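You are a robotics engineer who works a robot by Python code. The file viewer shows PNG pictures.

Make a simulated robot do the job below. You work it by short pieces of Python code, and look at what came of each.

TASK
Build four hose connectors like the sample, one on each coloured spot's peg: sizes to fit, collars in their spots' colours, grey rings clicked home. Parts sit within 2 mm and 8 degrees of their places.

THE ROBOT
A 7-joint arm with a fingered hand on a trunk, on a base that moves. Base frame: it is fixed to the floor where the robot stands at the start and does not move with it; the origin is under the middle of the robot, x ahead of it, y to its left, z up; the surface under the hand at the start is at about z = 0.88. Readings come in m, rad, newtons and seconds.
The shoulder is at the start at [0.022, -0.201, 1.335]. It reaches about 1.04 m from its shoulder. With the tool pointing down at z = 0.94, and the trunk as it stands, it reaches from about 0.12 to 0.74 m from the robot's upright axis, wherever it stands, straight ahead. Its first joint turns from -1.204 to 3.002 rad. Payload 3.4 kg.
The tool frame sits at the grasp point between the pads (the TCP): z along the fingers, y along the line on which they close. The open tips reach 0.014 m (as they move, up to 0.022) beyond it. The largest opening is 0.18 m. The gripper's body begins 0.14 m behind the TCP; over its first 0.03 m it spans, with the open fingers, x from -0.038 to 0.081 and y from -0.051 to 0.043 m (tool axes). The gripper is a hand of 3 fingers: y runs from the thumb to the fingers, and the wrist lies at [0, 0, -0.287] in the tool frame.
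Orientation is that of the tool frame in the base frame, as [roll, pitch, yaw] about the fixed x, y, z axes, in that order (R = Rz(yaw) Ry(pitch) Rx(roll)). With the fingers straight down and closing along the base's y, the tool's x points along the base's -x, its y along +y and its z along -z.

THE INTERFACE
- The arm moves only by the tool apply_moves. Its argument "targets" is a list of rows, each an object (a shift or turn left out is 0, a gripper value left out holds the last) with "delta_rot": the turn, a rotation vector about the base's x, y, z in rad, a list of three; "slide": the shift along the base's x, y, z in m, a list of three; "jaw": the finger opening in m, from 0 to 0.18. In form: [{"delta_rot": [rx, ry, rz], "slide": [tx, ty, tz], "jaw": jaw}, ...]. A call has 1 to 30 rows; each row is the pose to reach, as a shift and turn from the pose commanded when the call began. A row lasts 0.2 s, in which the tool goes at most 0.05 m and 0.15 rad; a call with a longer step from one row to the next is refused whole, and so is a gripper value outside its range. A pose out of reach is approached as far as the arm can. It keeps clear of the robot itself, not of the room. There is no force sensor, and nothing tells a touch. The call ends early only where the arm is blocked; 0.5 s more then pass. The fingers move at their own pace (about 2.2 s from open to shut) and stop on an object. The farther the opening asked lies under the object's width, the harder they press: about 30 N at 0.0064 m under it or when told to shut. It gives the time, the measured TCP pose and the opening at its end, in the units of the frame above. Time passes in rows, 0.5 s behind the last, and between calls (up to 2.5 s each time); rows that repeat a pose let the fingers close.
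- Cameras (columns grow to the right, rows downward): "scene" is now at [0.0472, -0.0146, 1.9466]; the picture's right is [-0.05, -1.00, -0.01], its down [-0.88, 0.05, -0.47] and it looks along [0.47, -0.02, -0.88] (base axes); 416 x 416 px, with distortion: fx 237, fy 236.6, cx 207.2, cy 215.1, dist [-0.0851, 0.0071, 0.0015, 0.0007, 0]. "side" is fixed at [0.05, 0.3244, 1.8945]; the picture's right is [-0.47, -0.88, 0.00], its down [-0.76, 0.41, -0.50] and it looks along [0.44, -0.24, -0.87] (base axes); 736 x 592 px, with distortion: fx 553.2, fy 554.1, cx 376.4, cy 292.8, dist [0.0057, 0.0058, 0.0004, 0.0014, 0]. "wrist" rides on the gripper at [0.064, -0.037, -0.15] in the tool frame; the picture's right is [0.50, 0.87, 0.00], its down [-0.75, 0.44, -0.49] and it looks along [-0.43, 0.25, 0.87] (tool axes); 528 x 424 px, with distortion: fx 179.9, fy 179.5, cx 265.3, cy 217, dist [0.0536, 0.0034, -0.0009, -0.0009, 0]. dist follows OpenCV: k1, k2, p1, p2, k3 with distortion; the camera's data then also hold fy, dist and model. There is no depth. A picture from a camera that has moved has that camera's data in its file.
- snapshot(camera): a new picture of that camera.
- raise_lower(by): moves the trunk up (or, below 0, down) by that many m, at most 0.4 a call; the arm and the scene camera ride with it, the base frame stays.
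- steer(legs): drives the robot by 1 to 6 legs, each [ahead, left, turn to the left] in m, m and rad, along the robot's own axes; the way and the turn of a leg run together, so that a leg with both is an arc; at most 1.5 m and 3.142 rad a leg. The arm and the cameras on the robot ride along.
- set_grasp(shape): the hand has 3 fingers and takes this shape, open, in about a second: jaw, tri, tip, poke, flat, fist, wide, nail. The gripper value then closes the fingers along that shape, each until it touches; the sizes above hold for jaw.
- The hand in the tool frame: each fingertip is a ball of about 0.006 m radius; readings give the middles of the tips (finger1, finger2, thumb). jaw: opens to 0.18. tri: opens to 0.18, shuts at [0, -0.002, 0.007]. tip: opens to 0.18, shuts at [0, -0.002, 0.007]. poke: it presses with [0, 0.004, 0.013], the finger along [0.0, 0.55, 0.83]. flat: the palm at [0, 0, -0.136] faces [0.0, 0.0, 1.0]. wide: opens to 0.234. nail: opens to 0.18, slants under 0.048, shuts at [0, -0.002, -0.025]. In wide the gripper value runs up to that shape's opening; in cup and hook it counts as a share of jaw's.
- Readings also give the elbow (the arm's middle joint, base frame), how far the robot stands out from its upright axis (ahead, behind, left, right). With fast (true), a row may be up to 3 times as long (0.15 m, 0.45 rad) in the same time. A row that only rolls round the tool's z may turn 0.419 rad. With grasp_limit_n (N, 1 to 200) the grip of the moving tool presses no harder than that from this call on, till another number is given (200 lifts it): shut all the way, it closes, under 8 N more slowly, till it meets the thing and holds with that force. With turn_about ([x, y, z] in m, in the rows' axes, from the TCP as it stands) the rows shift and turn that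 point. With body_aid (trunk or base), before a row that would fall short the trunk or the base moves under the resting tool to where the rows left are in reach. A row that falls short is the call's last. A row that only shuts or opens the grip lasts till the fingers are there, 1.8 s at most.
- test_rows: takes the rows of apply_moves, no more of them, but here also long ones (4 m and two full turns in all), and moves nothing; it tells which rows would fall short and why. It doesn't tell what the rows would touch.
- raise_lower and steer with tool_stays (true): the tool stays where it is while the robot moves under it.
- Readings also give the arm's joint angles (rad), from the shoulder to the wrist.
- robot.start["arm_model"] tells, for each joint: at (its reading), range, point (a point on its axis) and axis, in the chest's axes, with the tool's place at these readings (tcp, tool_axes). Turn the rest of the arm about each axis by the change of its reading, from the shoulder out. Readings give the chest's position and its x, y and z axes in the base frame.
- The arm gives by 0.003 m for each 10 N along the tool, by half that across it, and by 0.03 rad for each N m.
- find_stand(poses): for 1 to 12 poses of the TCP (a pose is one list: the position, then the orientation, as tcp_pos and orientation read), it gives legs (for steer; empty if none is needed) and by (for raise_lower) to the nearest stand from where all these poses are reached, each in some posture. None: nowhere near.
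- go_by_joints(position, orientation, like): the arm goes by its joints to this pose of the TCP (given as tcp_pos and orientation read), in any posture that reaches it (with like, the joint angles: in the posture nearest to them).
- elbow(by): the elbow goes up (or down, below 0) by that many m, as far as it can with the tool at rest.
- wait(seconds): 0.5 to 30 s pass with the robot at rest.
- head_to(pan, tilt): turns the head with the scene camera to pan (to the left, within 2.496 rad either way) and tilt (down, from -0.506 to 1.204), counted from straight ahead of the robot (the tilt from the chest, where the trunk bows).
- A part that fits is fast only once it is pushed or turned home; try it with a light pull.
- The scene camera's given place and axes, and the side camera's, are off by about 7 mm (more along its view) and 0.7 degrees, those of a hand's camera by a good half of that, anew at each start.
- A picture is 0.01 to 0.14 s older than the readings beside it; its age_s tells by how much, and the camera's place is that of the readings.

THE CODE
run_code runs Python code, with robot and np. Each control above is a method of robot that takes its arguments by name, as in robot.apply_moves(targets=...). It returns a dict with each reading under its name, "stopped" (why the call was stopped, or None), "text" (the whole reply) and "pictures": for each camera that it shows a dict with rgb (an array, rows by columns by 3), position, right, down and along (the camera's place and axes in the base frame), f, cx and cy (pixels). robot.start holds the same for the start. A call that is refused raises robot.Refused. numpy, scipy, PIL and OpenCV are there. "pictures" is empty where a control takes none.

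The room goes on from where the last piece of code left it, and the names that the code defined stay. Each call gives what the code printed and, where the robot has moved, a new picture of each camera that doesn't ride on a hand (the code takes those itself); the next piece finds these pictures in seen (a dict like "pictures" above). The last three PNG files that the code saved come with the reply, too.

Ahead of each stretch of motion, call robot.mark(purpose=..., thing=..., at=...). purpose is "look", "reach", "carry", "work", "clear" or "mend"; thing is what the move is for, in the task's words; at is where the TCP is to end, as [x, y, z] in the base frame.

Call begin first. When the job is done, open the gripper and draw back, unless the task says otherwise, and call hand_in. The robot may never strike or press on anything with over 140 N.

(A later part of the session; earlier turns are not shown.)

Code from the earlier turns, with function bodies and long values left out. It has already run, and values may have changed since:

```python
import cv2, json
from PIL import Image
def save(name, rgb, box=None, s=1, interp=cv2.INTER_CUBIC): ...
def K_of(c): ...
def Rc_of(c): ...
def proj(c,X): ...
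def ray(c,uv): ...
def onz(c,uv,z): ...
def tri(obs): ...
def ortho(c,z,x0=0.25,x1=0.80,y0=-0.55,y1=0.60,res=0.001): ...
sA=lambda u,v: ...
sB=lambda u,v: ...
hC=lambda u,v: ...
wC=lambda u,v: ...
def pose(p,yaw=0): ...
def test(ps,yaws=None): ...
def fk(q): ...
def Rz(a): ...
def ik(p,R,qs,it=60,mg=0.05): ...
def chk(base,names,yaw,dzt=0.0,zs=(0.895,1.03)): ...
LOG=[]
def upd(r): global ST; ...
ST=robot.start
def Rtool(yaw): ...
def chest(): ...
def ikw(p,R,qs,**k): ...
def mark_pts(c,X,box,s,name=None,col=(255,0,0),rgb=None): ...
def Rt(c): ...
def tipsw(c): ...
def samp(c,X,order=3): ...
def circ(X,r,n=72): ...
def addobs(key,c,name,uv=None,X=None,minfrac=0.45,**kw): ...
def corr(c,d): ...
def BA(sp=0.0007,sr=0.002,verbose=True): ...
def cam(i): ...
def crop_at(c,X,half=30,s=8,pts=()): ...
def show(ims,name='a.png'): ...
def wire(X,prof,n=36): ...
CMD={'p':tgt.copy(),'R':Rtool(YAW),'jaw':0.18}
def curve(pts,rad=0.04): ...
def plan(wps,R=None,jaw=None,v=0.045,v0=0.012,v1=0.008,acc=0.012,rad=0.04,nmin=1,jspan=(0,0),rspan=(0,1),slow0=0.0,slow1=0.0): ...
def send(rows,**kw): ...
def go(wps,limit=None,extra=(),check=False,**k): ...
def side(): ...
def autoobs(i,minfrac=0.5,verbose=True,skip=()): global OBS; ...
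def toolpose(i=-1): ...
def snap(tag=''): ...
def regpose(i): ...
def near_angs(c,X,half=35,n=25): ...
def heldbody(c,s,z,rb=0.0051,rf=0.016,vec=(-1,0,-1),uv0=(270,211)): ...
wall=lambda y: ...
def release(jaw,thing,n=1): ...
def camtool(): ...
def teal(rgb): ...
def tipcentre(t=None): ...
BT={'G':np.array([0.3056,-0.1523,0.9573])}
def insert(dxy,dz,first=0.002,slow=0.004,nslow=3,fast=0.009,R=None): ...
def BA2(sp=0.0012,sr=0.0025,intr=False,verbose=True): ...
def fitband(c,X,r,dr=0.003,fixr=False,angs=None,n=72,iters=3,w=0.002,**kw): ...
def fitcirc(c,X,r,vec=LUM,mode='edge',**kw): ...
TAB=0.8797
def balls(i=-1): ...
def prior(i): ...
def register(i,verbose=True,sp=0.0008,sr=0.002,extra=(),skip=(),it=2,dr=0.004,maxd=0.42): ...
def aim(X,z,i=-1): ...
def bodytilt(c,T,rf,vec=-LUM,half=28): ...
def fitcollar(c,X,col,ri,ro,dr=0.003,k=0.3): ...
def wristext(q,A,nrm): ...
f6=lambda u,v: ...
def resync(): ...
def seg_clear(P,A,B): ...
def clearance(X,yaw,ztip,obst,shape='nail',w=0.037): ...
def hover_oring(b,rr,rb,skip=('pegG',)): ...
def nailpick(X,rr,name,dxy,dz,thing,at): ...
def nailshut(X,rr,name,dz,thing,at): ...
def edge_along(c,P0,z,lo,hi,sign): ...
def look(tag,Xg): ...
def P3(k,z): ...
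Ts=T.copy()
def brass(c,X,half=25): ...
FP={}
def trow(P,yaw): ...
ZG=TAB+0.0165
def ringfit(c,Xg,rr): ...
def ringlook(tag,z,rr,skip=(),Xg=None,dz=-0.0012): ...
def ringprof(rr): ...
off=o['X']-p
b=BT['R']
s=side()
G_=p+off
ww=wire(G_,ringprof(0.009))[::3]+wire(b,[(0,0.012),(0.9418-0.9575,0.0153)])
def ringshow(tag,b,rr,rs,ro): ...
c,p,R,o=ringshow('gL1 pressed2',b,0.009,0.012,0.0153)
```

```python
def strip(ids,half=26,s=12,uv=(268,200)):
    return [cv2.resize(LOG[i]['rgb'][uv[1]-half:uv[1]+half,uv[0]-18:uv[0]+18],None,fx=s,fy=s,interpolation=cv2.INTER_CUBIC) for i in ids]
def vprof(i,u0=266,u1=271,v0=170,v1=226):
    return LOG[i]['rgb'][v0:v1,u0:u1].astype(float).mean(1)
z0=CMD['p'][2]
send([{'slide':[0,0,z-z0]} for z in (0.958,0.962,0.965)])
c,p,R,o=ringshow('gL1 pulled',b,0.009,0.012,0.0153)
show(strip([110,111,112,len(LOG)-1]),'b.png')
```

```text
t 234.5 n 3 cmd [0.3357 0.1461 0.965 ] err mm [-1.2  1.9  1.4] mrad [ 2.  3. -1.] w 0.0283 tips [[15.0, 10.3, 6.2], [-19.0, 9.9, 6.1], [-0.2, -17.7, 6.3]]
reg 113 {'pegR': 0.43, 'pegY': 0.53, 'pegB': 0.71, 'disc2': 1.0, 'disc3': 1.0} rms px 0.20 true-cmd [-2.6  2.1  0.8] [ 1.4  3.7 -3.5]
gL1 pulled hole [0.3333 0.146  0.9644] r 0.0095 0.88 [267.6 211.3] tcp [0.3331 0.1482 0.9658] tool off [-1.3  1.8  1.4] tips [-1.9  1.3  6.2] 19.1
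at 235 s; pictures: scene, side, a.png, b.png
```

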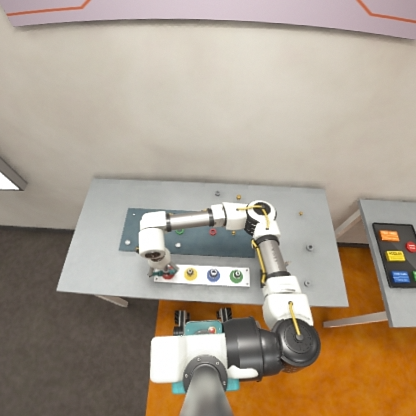

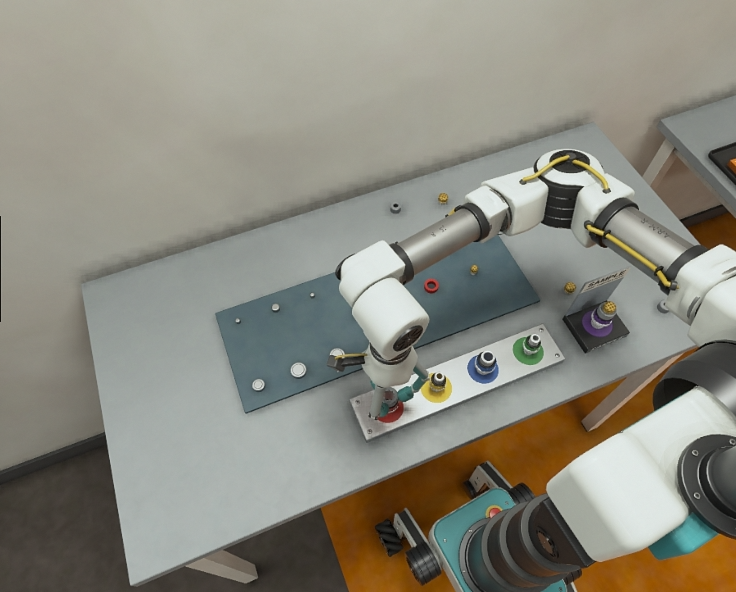

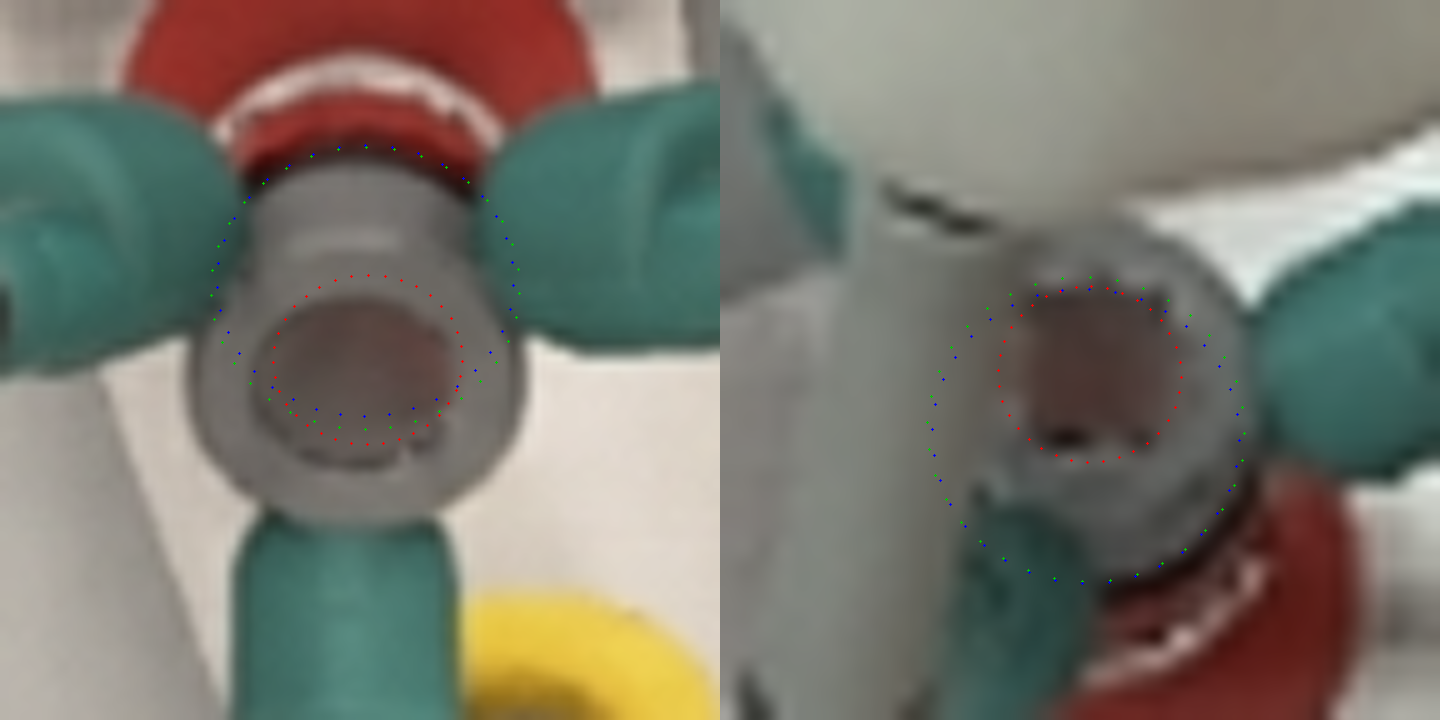

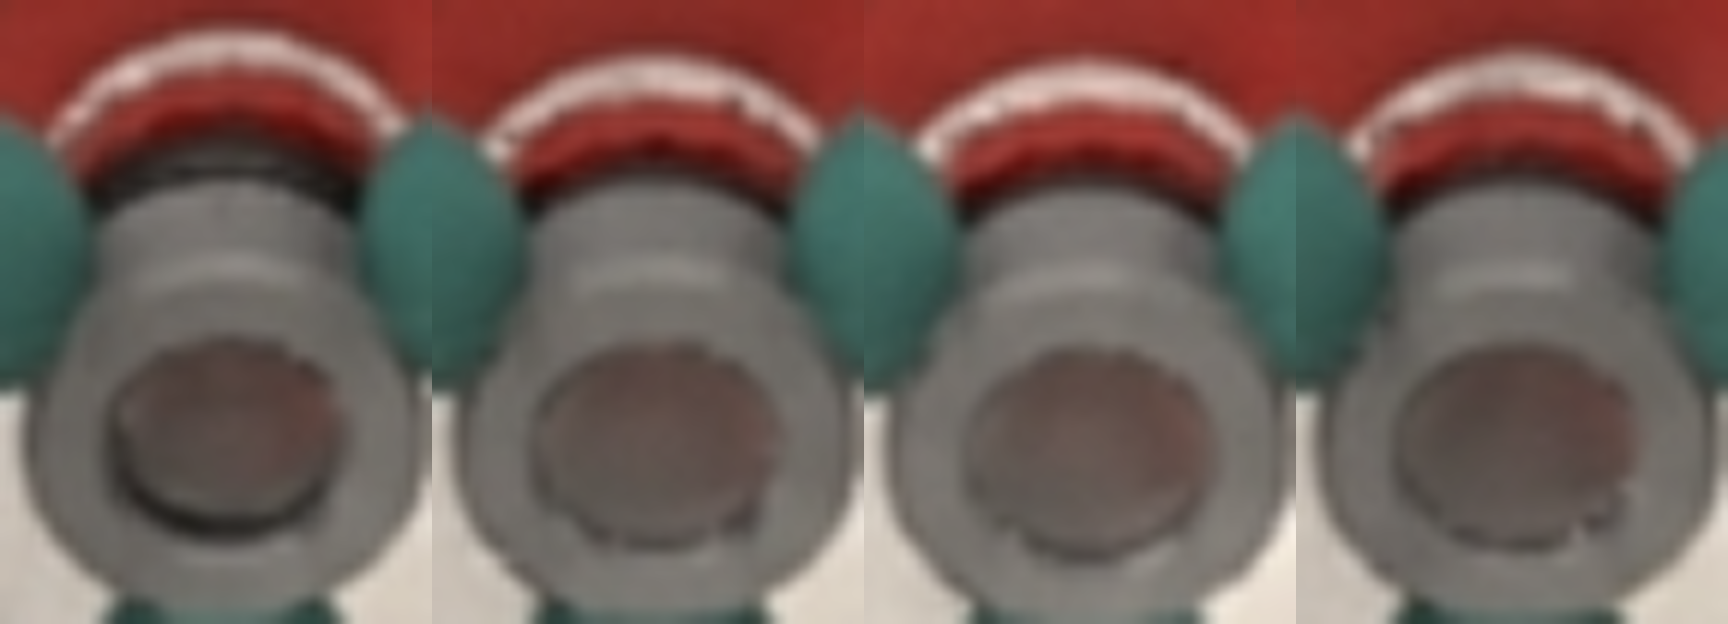

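```python
import matplotlib; matplotlib.use('Agg'); import matplotlib.pyplot as plt
def zprof(c,b,r,zs,half=25):
    a=np.radians(near_angs(c,b,half,21)); U=np.c_[np.cos(a),np.sin(a),0*a]
    Pn=np.r_[b[:2],0][None,None,:]+r*U[None,:,:]+zs[:,None,None]*np.array([0,0,1.])
    v,ok=samp(c,Pn); return v.mean(1)
zs=np.linspace(0.905,0.985,321)
fig,ax=plt.subplots(2,1,figsize=(15,9))
for i in (110,111,112,113):
    v=zprof(cam(i),b,0.016,zs); ax[0].plot(zs,v[:,1],label=LOG[i]['tag']); ax[1].plot(zs,v[:,0]-v[:,1])
ax[0].legend(); [a_.grid() for a_ in ax]; [a_.set_xticks(np.arange(0.905,0.986,0.005)) for a_ in ax]; plt.tight_layout(); plt.savefig('a.png'); plt.close()
```

```text
Traceback (most recent call last):
  File "code116", line 1, in <module>
    import matplotlib; matplotlib.use('Agg'); import matplotlib.pyplot as plt
    ^^^^^^^^^^^^^^^^^
ModuleNotFoundError: No module named 'matplotlib'
at 235 s; pictures: none, as the robot has not moved
```

```python
def zprof(c,b,r,zs,half=25):
    a=np.radians(near_angs(c,b,half,21)); U=np.c_[np.cos(a),np.sin(a),0*a]
    Pn=np.r_[b[:2],0][None,None,:]+r*U[None,:,:]+zs[:,None,None]*np.array([0,0,1.])
    v,ok=samp(c,Pn); return v.mean(1)
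def zplot(items,name='a.png',z0=0.905,z1=0.985,half=25):
    zs=np.linspace(z0,z1,int(round((z1-z0)*18000))); W=len(zs); rows=[]
    G=np.full((400,W,3),255,np.uint8); cols=[(255,0,0),(0,160,0),(0,0,255),(200,0,200),(255,140,0),(0,170,170)]
    for z in np.arange(z0,z1,0.005):
        x=int((z-z0)/(z1-z0)*W); cv2.line(G,(x,0),(x,399),(210,210,210),1); cv2.putText(G,'%.3f'%z,(x+2,12),0,0.45,(0,0,0),1)
    for k,(c,b_,r,lab) in enumerate(items):
        v=zprof(c,b_,r,zs,half); band=np.repeat(np.clip(v,0,255).astype(np.uint8)[None],60,0).copy(); cv2.putText(band,lab,(3,15),0,0.5,(255,255,255),1); rows.append(band)
        cv2.polylines(G,[np.c_[np.arange(W),399-v[:,1]*1.6].astype(np.int32)],False,cols[k%6],2); cv2.putText(G,lab,(W-220,35+18*k),0,0.5,cols[k%6],1)
    Image.fromarray(np.vstack(rows+[G])).save(name)
zplot([(cam(i),b,0.016,LOG[i]['tag']) for i in (110,111,112,113)])
```

```text
at 235 s; pictures: a.png
```

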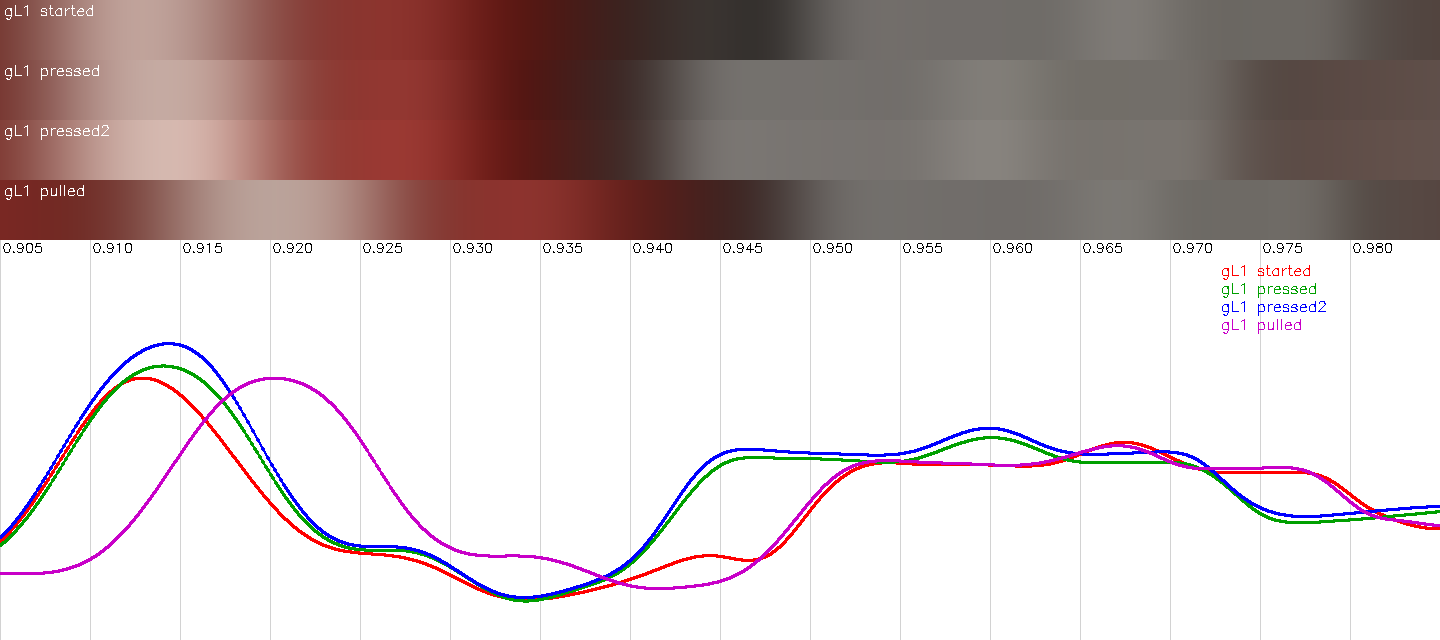

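```python
z0=CMD['p'][2]
send([{'slide':[0.0008,-0.0004,z-z0]} for z in (0.9615,0.959)])
release(0.046,'large grey ring')
c=snap('gL1 released'); register(-1); c=cam(-1); s=side()
zplot([(cam(i),b,0.016,LOG[i]['tag']) for i in (111,113,len(LOG)-1)]+[(cam(7),Ts,0.016,'sample 7')],'b.png')
G_=np.r_[b[:2],0.9593]; ww=wire(G_,ringprof(0.009))
show([crop_at(c,G_,36,10,ww),crop_at(s,G_,20,18,ww)],'a.png')
A=np.array(ST['chest axes']).T
for i,rot in ((64,-16.3),(63,-16.3),(14,0)):
    for extra in (0,):
        an=np.radians(-5.5+rot); print(i,LOG[i]['tag'],LOG[i]['tcp'],np.degrees(LOG[i]['ori'][2])+180,wristext(LOG[i]['q'],A,np.array([np.cos(an),np.sin(an),0])))
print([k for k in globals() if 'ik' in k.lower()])
```

```text
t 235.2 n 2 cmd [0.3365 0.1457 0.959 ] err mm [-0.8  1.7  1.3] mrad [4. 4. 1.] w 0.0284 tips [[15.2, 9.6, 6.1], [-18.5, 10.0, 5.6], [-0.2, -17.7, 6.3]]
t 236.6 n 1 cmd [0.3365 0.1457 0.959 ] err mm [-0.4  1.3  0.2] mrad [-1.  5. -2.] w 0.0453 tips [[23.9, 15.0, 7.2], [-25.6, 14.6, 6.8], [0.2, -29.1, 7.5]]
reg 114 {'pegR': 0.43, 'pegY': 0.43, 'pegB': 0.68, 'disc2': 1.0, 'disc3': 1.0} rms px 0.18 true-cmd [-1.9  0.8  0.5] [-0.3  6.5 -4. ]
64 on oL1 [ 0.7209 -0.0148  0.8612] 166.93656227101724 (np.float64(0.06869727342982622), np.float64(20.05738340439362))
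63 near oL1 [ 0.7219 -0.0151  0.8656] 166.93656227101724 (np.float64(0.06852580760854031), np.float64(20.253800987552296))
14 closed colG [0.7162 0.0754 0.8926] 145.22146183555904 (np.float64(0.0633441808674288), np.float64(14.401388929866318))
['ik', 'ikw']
at 237 s; pictures: scene, side, b.png, a.png
```

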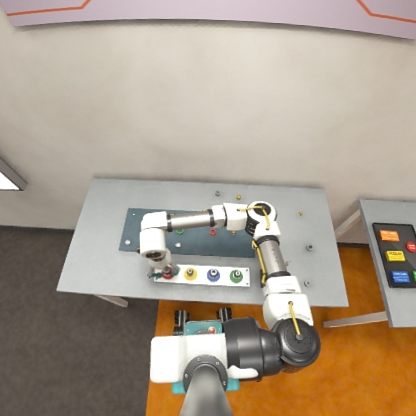

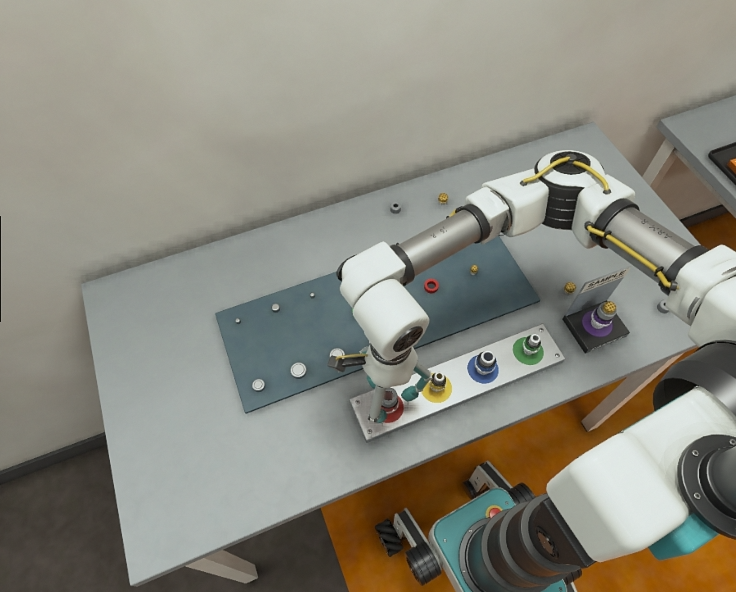

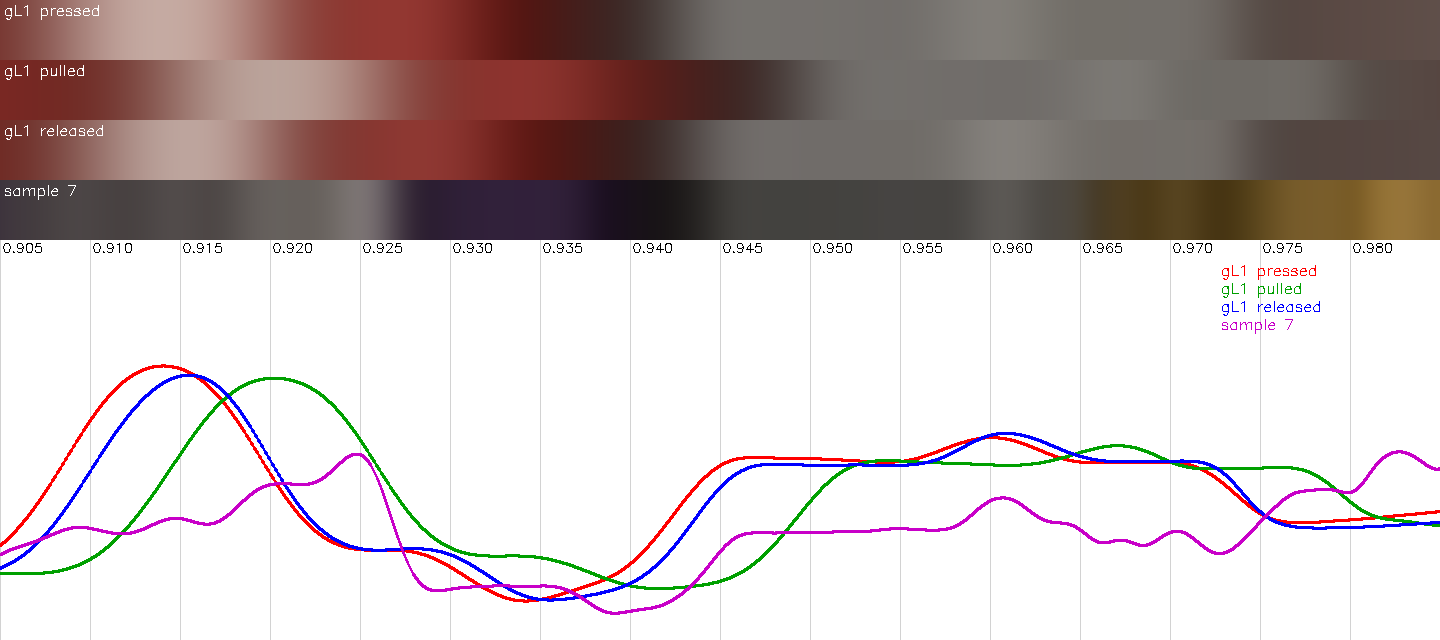

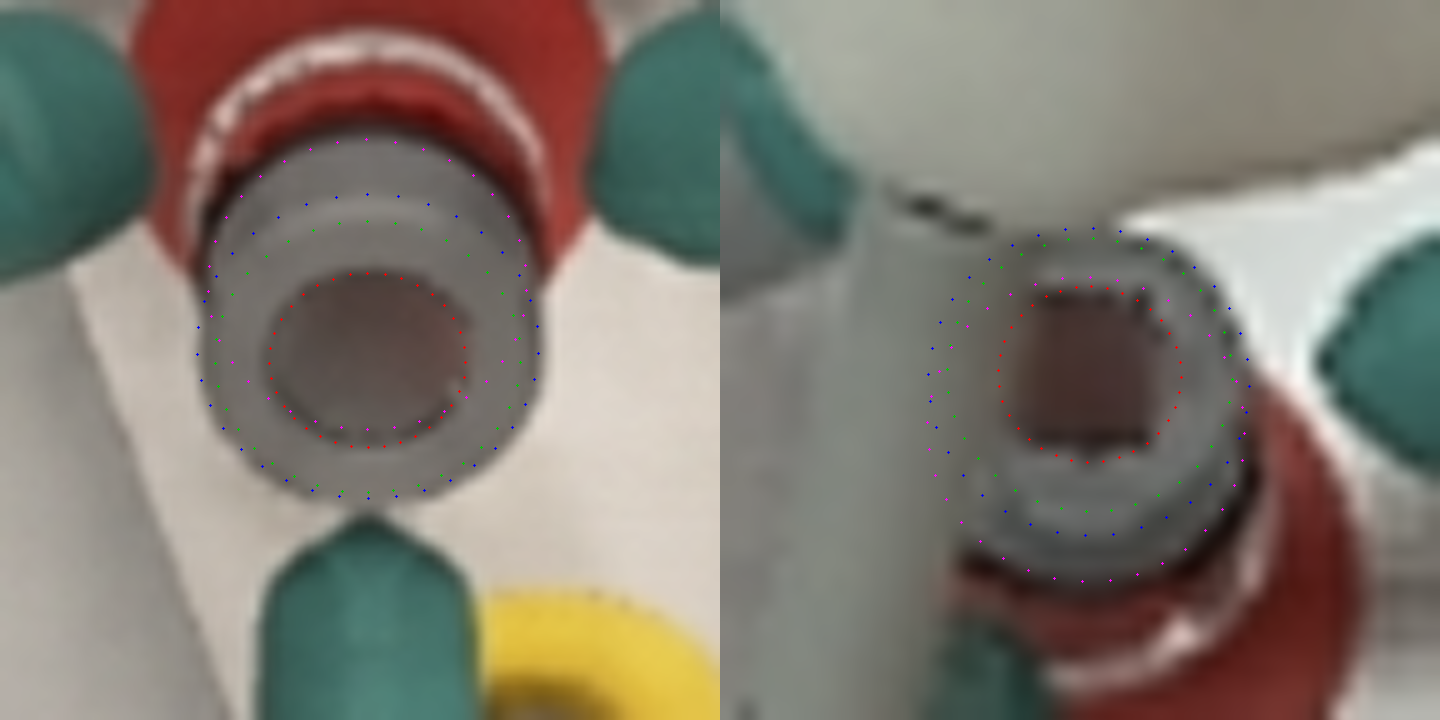

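```python
RT={}; RT['R']=np.r_[b[:2],0.9593]
def reach_ring(k,yaw,vias,jaw,rr,thing,bias=(-0.0007,0.0013),skip=()):
    X=FP[k]; a=np.r_[X[:2]-np.array(bias)-(Rtool(np.radians(yaw))@np.array([0,0.0008,0]))[:2],ZG]
    robot.mark(purpose='reach',thing=thing,at=list(map(float,a)))
    go([np.array(v_,float) for v_ in vias]+[np.r_[a[:2],0.95],a],R=Rtool(np.radians(yaw)),jaw=jaw,jspan=(0.2,1),rspan=(0.12,0.75),v=0.048,v0=0.012,v1=0.005,acc=0.01,rad=0.04,check=True)
    c,p,R,o=ringlook('at '+k,TAB+0.0155,rr,Xg=X,skip=skip)
    show([crop_at(c,o['X'],40,10,wire(o['X'],ringprof(rr)))],'a.png'); return c,p,R,o
c,p,R,o=reach_ring('gS1',245,[np.r_[CMD['p'][:2],1.0],[0.66,-0.05,0.985]],0.044,0.0055,'small grey ring')
print(wristext(np.array(ST['joint angles']),np.array(ST['chest axes']).T,np.array([np.cos(np.radians(-5.5)),np.sin(np.radians(-5.5)),0])))
```

```text
t 240.8 n 15 cmd [ 0.751  -0.1035  0.8962] err mm [-0.3  1.6 -1.1] mrad [-4.  0. -3.] w 0.0433 tips [[24.7, 13.8, 6.7], [-25.7, 14.3, 8.0], [-0.4, -28.1, 7.9]]
reg 115 {} rms px 0.00 true-cmd [-0.4  1.4 -0.1] [-3.6  0.4 -3.4]
at gS1 hole [ 0.7517 -0.1011  0.8952] r 0.0056 0.95 [268.  208.8] tcp [ 0.7505 -0.102   0.8961] tool off [1.4 0.7 0.9] tips [-0.6  0.5  7.5] 28.6
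(np.float64(0.06797363740634564), np.float64(18.68895592486407))
at 241 s; pictures: scene, side, a.png
```

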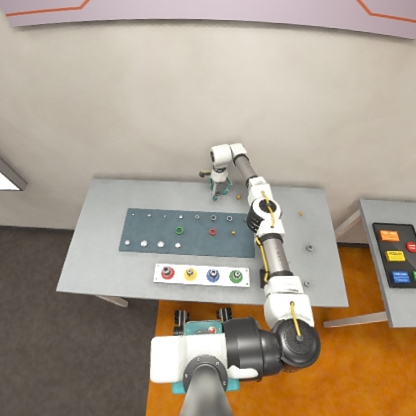

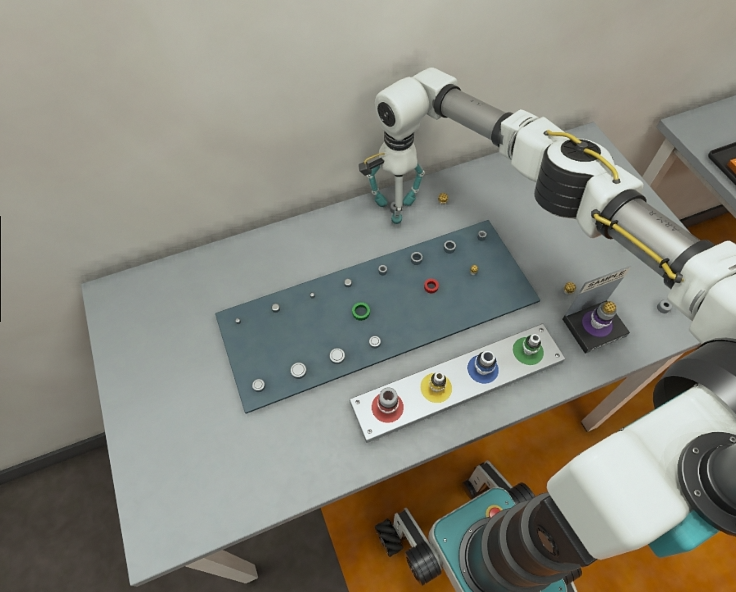

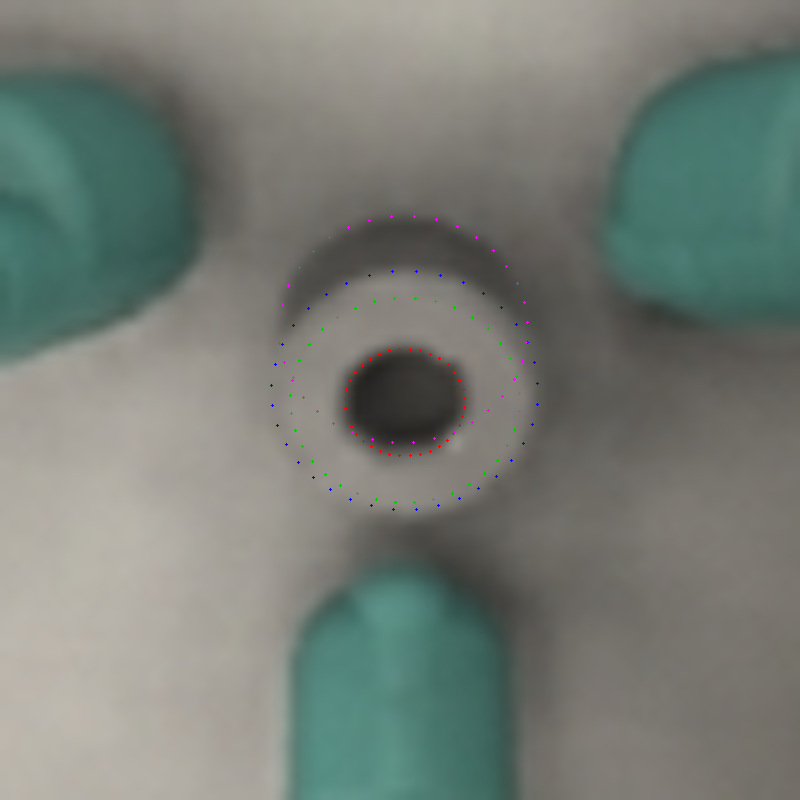

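```python
def carry_ring(k,key,rr,vias,thing,bias=(-0.0013,0.0016),skip=(),yaw=None,d=None):
    global off,b
    if d is None: r=send([{'jaw':0.0}],grasp_limit_n=25)
    else: r=send([{'slide':[float(d[0]),float(d[1]),0]},{'slide':[float(d[0]),float(d[1]),0],'jaw':0.0}],grasp_limit_n=25)
    c,p,R,o=ringlook('closed '+k,TAB+0.0155,rr,skip=skip); ims=[crop_at(c,o['X'],30,9,wire(o['X'],ringprof(rr)))]
    offt=R.T@(o['X']-p)
    if not(rr+0.009<tipcentre()[1]<rr+0.0135 and np.linalg.norm(offt[:2])<0.005 and o['frac']>0.7):
        show(ims); raise RuntimeError('grip looks wrong')
    Rn=CMD['R'] if yaw is None else Rtool(np.radians(yaw))
    off=Rn@offt; b=BT[key]; h=np.r_[b[:2]-off[:2]-np.array(bias),0.979]
    robot.mark(purpose='carry',thing=thing,at=[float(h[0]),float(h[1]),0.960])
    go([np.array(v_,float) for v_ in vias]+[np.r_[h[:2],1.0],h],R=Rn,rspan=(0.15,0.8),v=0.048,v0=0.012,v1=0.005,acc=0.01,rad=0.04,check=True)
    c=snap(k+' over '+key); register(-1); c=cam(-1); p,R=regpose(len(LOG)-1); s=side()
    off=R@offt; G_=p+off
    o2=ringfit(c,G_,rr); print('ring',G_.round(4),'fit',o2['X'].round(4),round(o2['frac'],2),o2['uv'].round(1),'body',b.round(4),'diff mm',((b-G_)*1000).round(1))
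    ww=wire(G_,ringprof(rr))[::3]+wire(b,[(0,rr+0.003),(0.9418-0.9575,rr+0.0063)])
    show(ims+[crop_at(c,G_,30,9,ww),crop_at(s,G_,15,18,ww)],'a.png'); return G_
G_=carry_ring('gS1','Y',0.0055,[np.r_[CMD['p'][:2],0.975],[0.40,0.02,1.0]],'small grey ring')
```

```text
t 242.2 n 1 cmd [ 0.751  -0.1035  0.8962] err mm [ 0.   2.8 -0.2] mrad [-4.  0. -3.] w 0.0204 tips [[16.7, 11.0, 6.4], [-12.3, 7.7, 6.0], [0.4, -11.1, 5.1]]
reg 116 {} rms px 0.00 true-cmd [-0.7  2.6 -0.6] [-4.1  0.5 -5.2]
closed gS1 hole [ 0.7559 -0.0998  0.8952] r 0.0054 0.95 [272.9 209.3] tcp [ 0.7503 -0.1009  0.8956] tool off [3.4 4.6 0.4] tips [2.8 4.2 5.8] 15.5
Traceback (most recent call last):
  File "code120", line 18, in <module>
    G_=carry_ring('gS1','Y',0.0055,[np.r_[CMD['p'][:2],0.975],[0.40,0.02,1.0]],'small grey ring')
  File "code120", line 8, in carry_ring
    show(ims); raise RuntimeError('grip looks wrong')
               ^^^^^^^^^^^^^^^^^^^^^^^^^^^^^^^^^^^^^^
RuntimeError: grip looks wrong
at 242 s; pictures: scene, side, a.png
```

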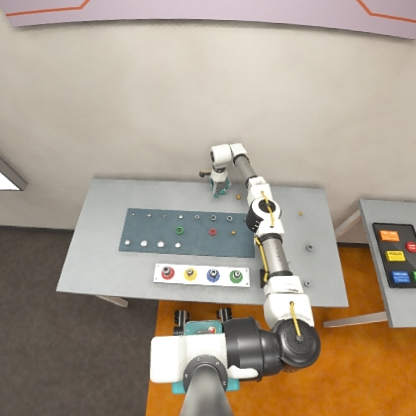

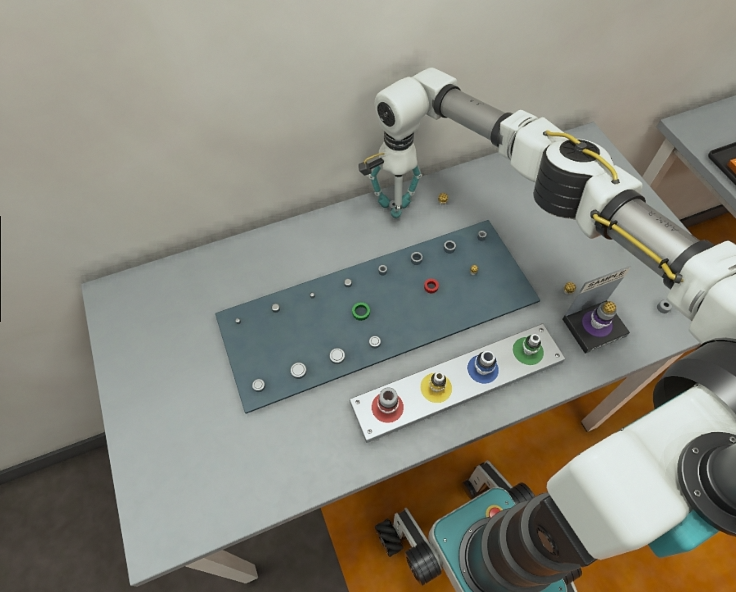

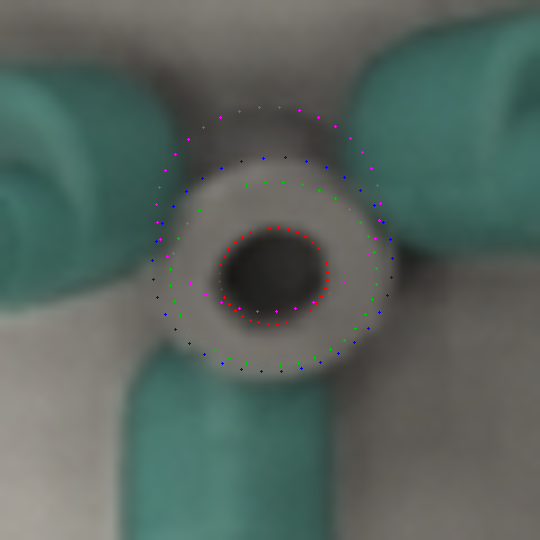

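```python
c=cam(-1); p,R=regpose(len(LOG)-1); o=ringfit(c,np.array([0.7559,-0.0998,0.8952]),0.0055); s=side()
def enh(im,lo=20,hi=150): return np.clip((im.astype(float)-lo)*255/(hi-lo),0,255).astype(np.uint8)
ww=wire(o['X'],ringprof(0.0055))
show([enh(crop_at(c,o['X'],25,14)),enh(crop_at(c,o['X'],25,14,ww))],'a.png')
show([enh(crop_at(s,o['X'],14,25),20,200),enh(crop_at(s,o['X'],14,25,ww),20,200)],'b.png')
```

```text
at 242 s; pictures: a.png, b.png
```

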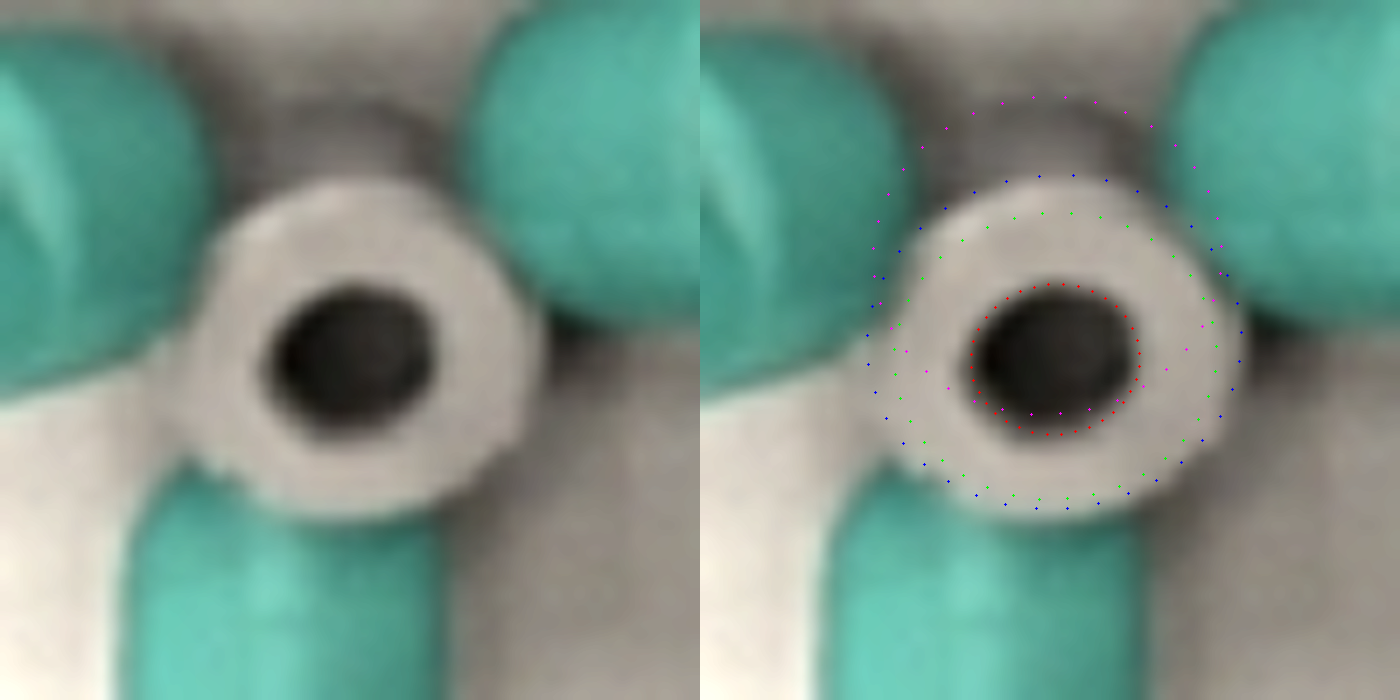

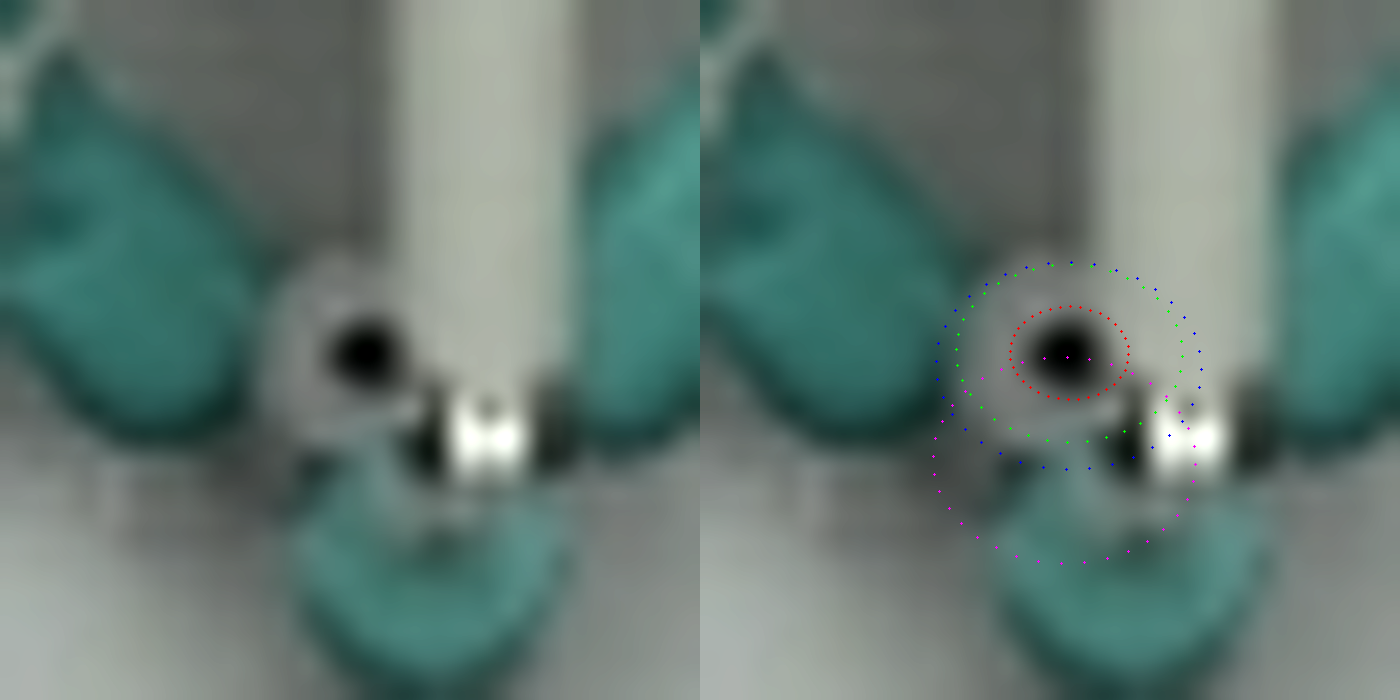

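```python
def close_ring(k,rr,skip=(),d=None,N=25):
    if d is None: r=send([{'jaw':0.0}],grasp_limit_n=N)
    else: r=send([{'slide':[float(d[0]),float(d[1]),0]},{'slide':[float(d[0]),float(d[1]),0],'jaw':0.0}],grasp_limit_n=N)
    c,p,R,o=ringlook('closed '+k,TAB+0.0155,rr,skip=skip); show([enh(crop_at(c,o['X'],30,12,wire(o['X'],ringprof(rr))),10,200)],'b.png')
    offt=R.T@(o['X']-p)
    if not(rr+0.009<tipcentre()[1]<rr+0.0135 and np.linalg.norm(offt[:2])<0.0065 and o['frac']>0.7): raise RuntimeError('grip looks wrong')
    return offt
def carry_ring(k,key,rr,offt,vias,thing,bias=(-0.0013,0.0016),yaw=None,zc=1.0):
    global off,b
    Rn=CMD['R'] if yaw is None else Rtool(np.radians(yaw))
    off=Rn@offt; b=BT[key]; h=np.r_[b[:2]-off[:2]-np.array(bias),0.979]
    robot.mark(purpose='carry',thing=thing,at=[float(h[0]),float(h[1]),0.960])
    go([np.array(v_,float) for v_ in vias]+[np.r_[h[:2],zc],h],R=Rn,rspan=(0.15,0.8),v=0.048,v0=0.012,v1=0.005,acc=0.01,rad=0.04,check=True)
    c=snap(k+' over '+key); register(-1); c=cam(-1); p,R=regpose(len(LOG)-1); s=side()
    off=R@offt; G_=p+off
    o2=ringfit(c,G_,rr); print('ring',G_.round(4),'fit',o2['X'].round(4),round(o2['frac'],2),o2['uv'].round(1),'body',b.round(4),'diff mm',((b-G_)*1000).round(1),tipcentre())
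    ww=wire(G_,ringprof(rr))[::3]+wire(G_,ringprof(rr))[2:3]+wire(b,[(0.9418-0.9575,rr+0.0063)])
    show([enh(crop_at(c,G_,30,12,ww),10,220),crop_at(s,G_,15,24,ww)],'a.png'); return G_
offt=R.T@(o['X']-p); print(offt)
G_=carry_ring('gS1','Y',0.0055,offt,[np.r_[CMD['p'][:2],0.975],[0.40,0.02,1.0]],'small grey ring')
```

```text
[0.00343712 0.00462809 0.00038569]
t 246.6 n 15 cmd [0.3205 0.0434 0.979 ] err mm [-0.5  3.3 -0.3] mrad [-4.  0. -3.] w 0.0204 tips [[16.7, 11.0, 6.4], [-11.2, 8.0, 5.8], [-0.2, -11.2, 6.3]]
reg 117 {'pegR': 0.56, 'pegY': 0.47, 'pegB': 0.38, 'pegG': 0.43, 'disc3': 1.0} rms px 0.27 true-cmd [-1.9  1.4  0.4] [-2.9 -0.3 -6.1]
ring [0.3242 0.0459 0.979 ] fit [0.3249 0.0464 0.979 ] 0.49 [273.7 208.8] body [0.3248 0.0461 0.9575] diff mm [  0.6   0.3 -21.5] (array([0.00338394, 0.00360434, 0.00616667]), np.float64(0.015231978523233929))
at 247 s; pictures: scene, side, a.png
```

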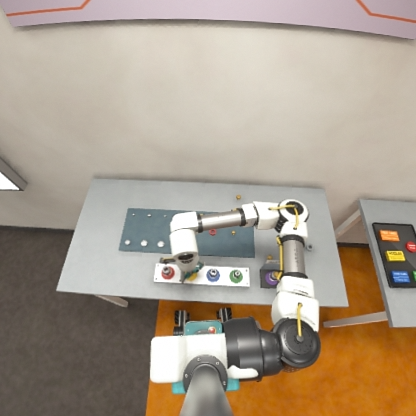

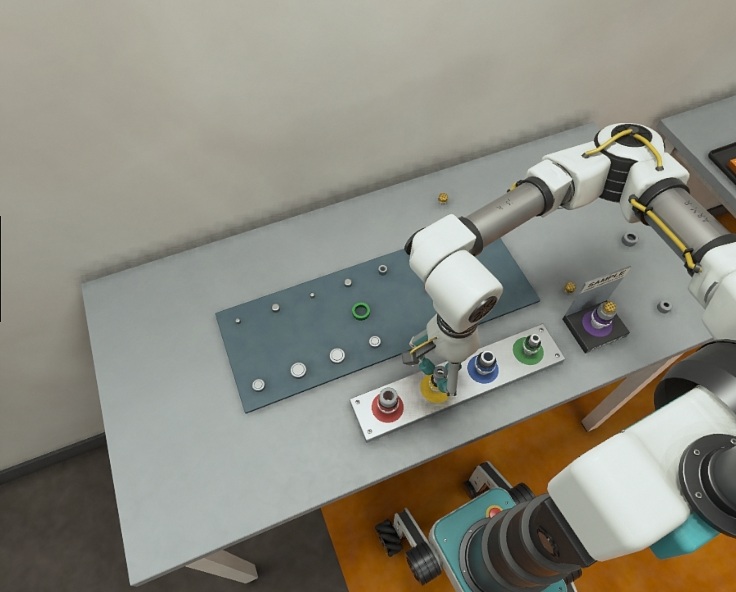

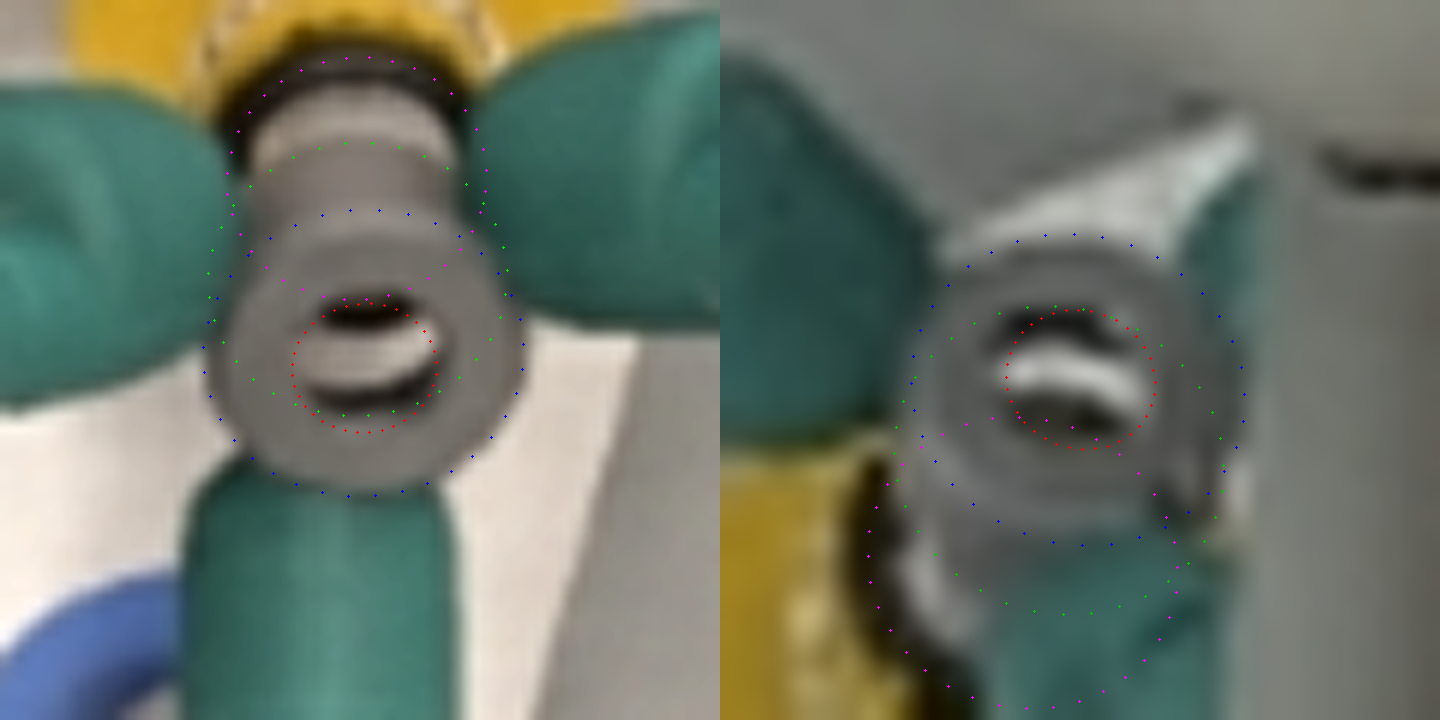

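```python
def press_ring(k,key,rr,dxy,thing):
    b=BT[key]; zh=0.9593-off[2]
    r=insert(dxy,CMD['p'][2]-(zh+0.0075),first=0.002,slow=0.003)
    c=snap(k+' started'); register(-1); c=cam(-1); p,R=regpose(len(LOG)-1); i0=len(LOG)-1
    lag=p[2]-CMD['p'][2]; e=(b-(p+off))[:2]; print('lag',round(lag*1000,1),'centre err',(e*1000).round(1))
    if lag>0.002:
        show([enh(crop_at(c,p+off,30,12),10,220),crop_at(side(),p+off,15,24)],'a.png'); raise RuntimeError('caught')
    e=np.clip(e,-0.0012,0.0012)*0.8
    robot.mark(purpose='work',thing=thing,at=[float(CMD['p'][0]),float(CMD['p'][1]),float(zh)])
    z0=CMD['p'][2]
    send([{'slide':[float(e[0]),float(e[1]),float(zh+d-z0)]} for d in (0.004,0.0005,-0.003,-0.0065)])
    c=snap(k+' pressed'); register(-1); p,R=regpose(len(LOG)-1); print('pressed tcp',p.round(4),'home',round(zh,4))
    if p[2]-zh>0.001:
        zplot([(cam(i),b,rr+0.007,LOG[i]['tag']) for i in range(i0,len(LOG))],'b.png'); show(strip(range(i0,len(LOG))),'a.png'); raise RuntimeError('not home')
    z0=CMD['p'][2]
    send([{'slide':[0,0,float(zh+d-z0)]} for d in (-0.002,0.0015,0.0042)])
    c=snap(k+' pulled'); register(-1); p,R=regpose(len(LOG)-1); print('pulled tcp',p.round(4))
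    zplot([(cam(i),b,rr+0.007,LOG[i]['tag']) for i in range(i0,len(LOG))],'b.png'); show(strip(range(i0,len(LOG)),uv=(int(proj(cam(-1),p+off)[0][0]),200)),'a.png')
    return zh,(b-(p+off))[:2]
zh,e=press_ring('gS1','Y',0.0055,(0.0007,-0.0002),'small grey ring'); print(e)
```

```text
t 247.9 n 4 cmd [0.3212 0.0432 0.9672] err mm [1.2 1.7 0.7] mrad [-4.  0. -3.] w 0.0209 tips [[9.7, 14.4, 4.7], [-15.5, 3.2, 5.6], [0.3, -12.5, 5.8]]
reg 118 {'pegR': 0.53, 'pegY': 0.46, 'pegB': 0.43, 'pegG': 0.38, 'disc3': 1.0} rms px 0.30 true-cmd [-0.9  1.4  0.3] [-3.  -0.4 -5.9]
lag 0.3 centre err [-1.2  0.5]
t 249.3 n 4 cmd [0.3203 0.0436 0.9532] err mm [-5.2  0.9  3.8] mrad [-6.  4. -1.] w 0.0024 tips [[-6.5, -20.9, -6.3], [33.7, 4.4, -13.2], [-0.4, 3.9, 0.5]]
reg 119 {'pegR': 0.51, 'pegY': 0.44, 'pegB': 0.57, 'pegG': 0.69} rms px 0.31 true-cmd [-6.8 -0.3  4.1] [-5.1  5.6 -2.1]
pressed tcp [0.3135 0.0432 0.9573] home 0.9597
t 250.4 n 3 cmd [0.3203 0.0436 0.9639] err mm [-4.4  0.3 -0.3] mrad [-5.  6. -2.] w 0.0 tips [[-10.5, -21.6, -7.6], [38.3, 2.3, -16.4], [0.0, 4.9, 0.8]]
reg 120 {'pegR': 0.58, 'pegY': 0.44, 'pegB': 0.58, 'pegG': 0.68, 'disc3': 1.0} rms px 0.29 true-cmd [-5.7  0.2 -0.1] [-4.6  5.7 -3.9]
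pulled tcp [0.3145 0.0437 0.9638]
[0.00465213 0.00128158]
at 251 s; pictures: scene, side, b.png, a.png
```

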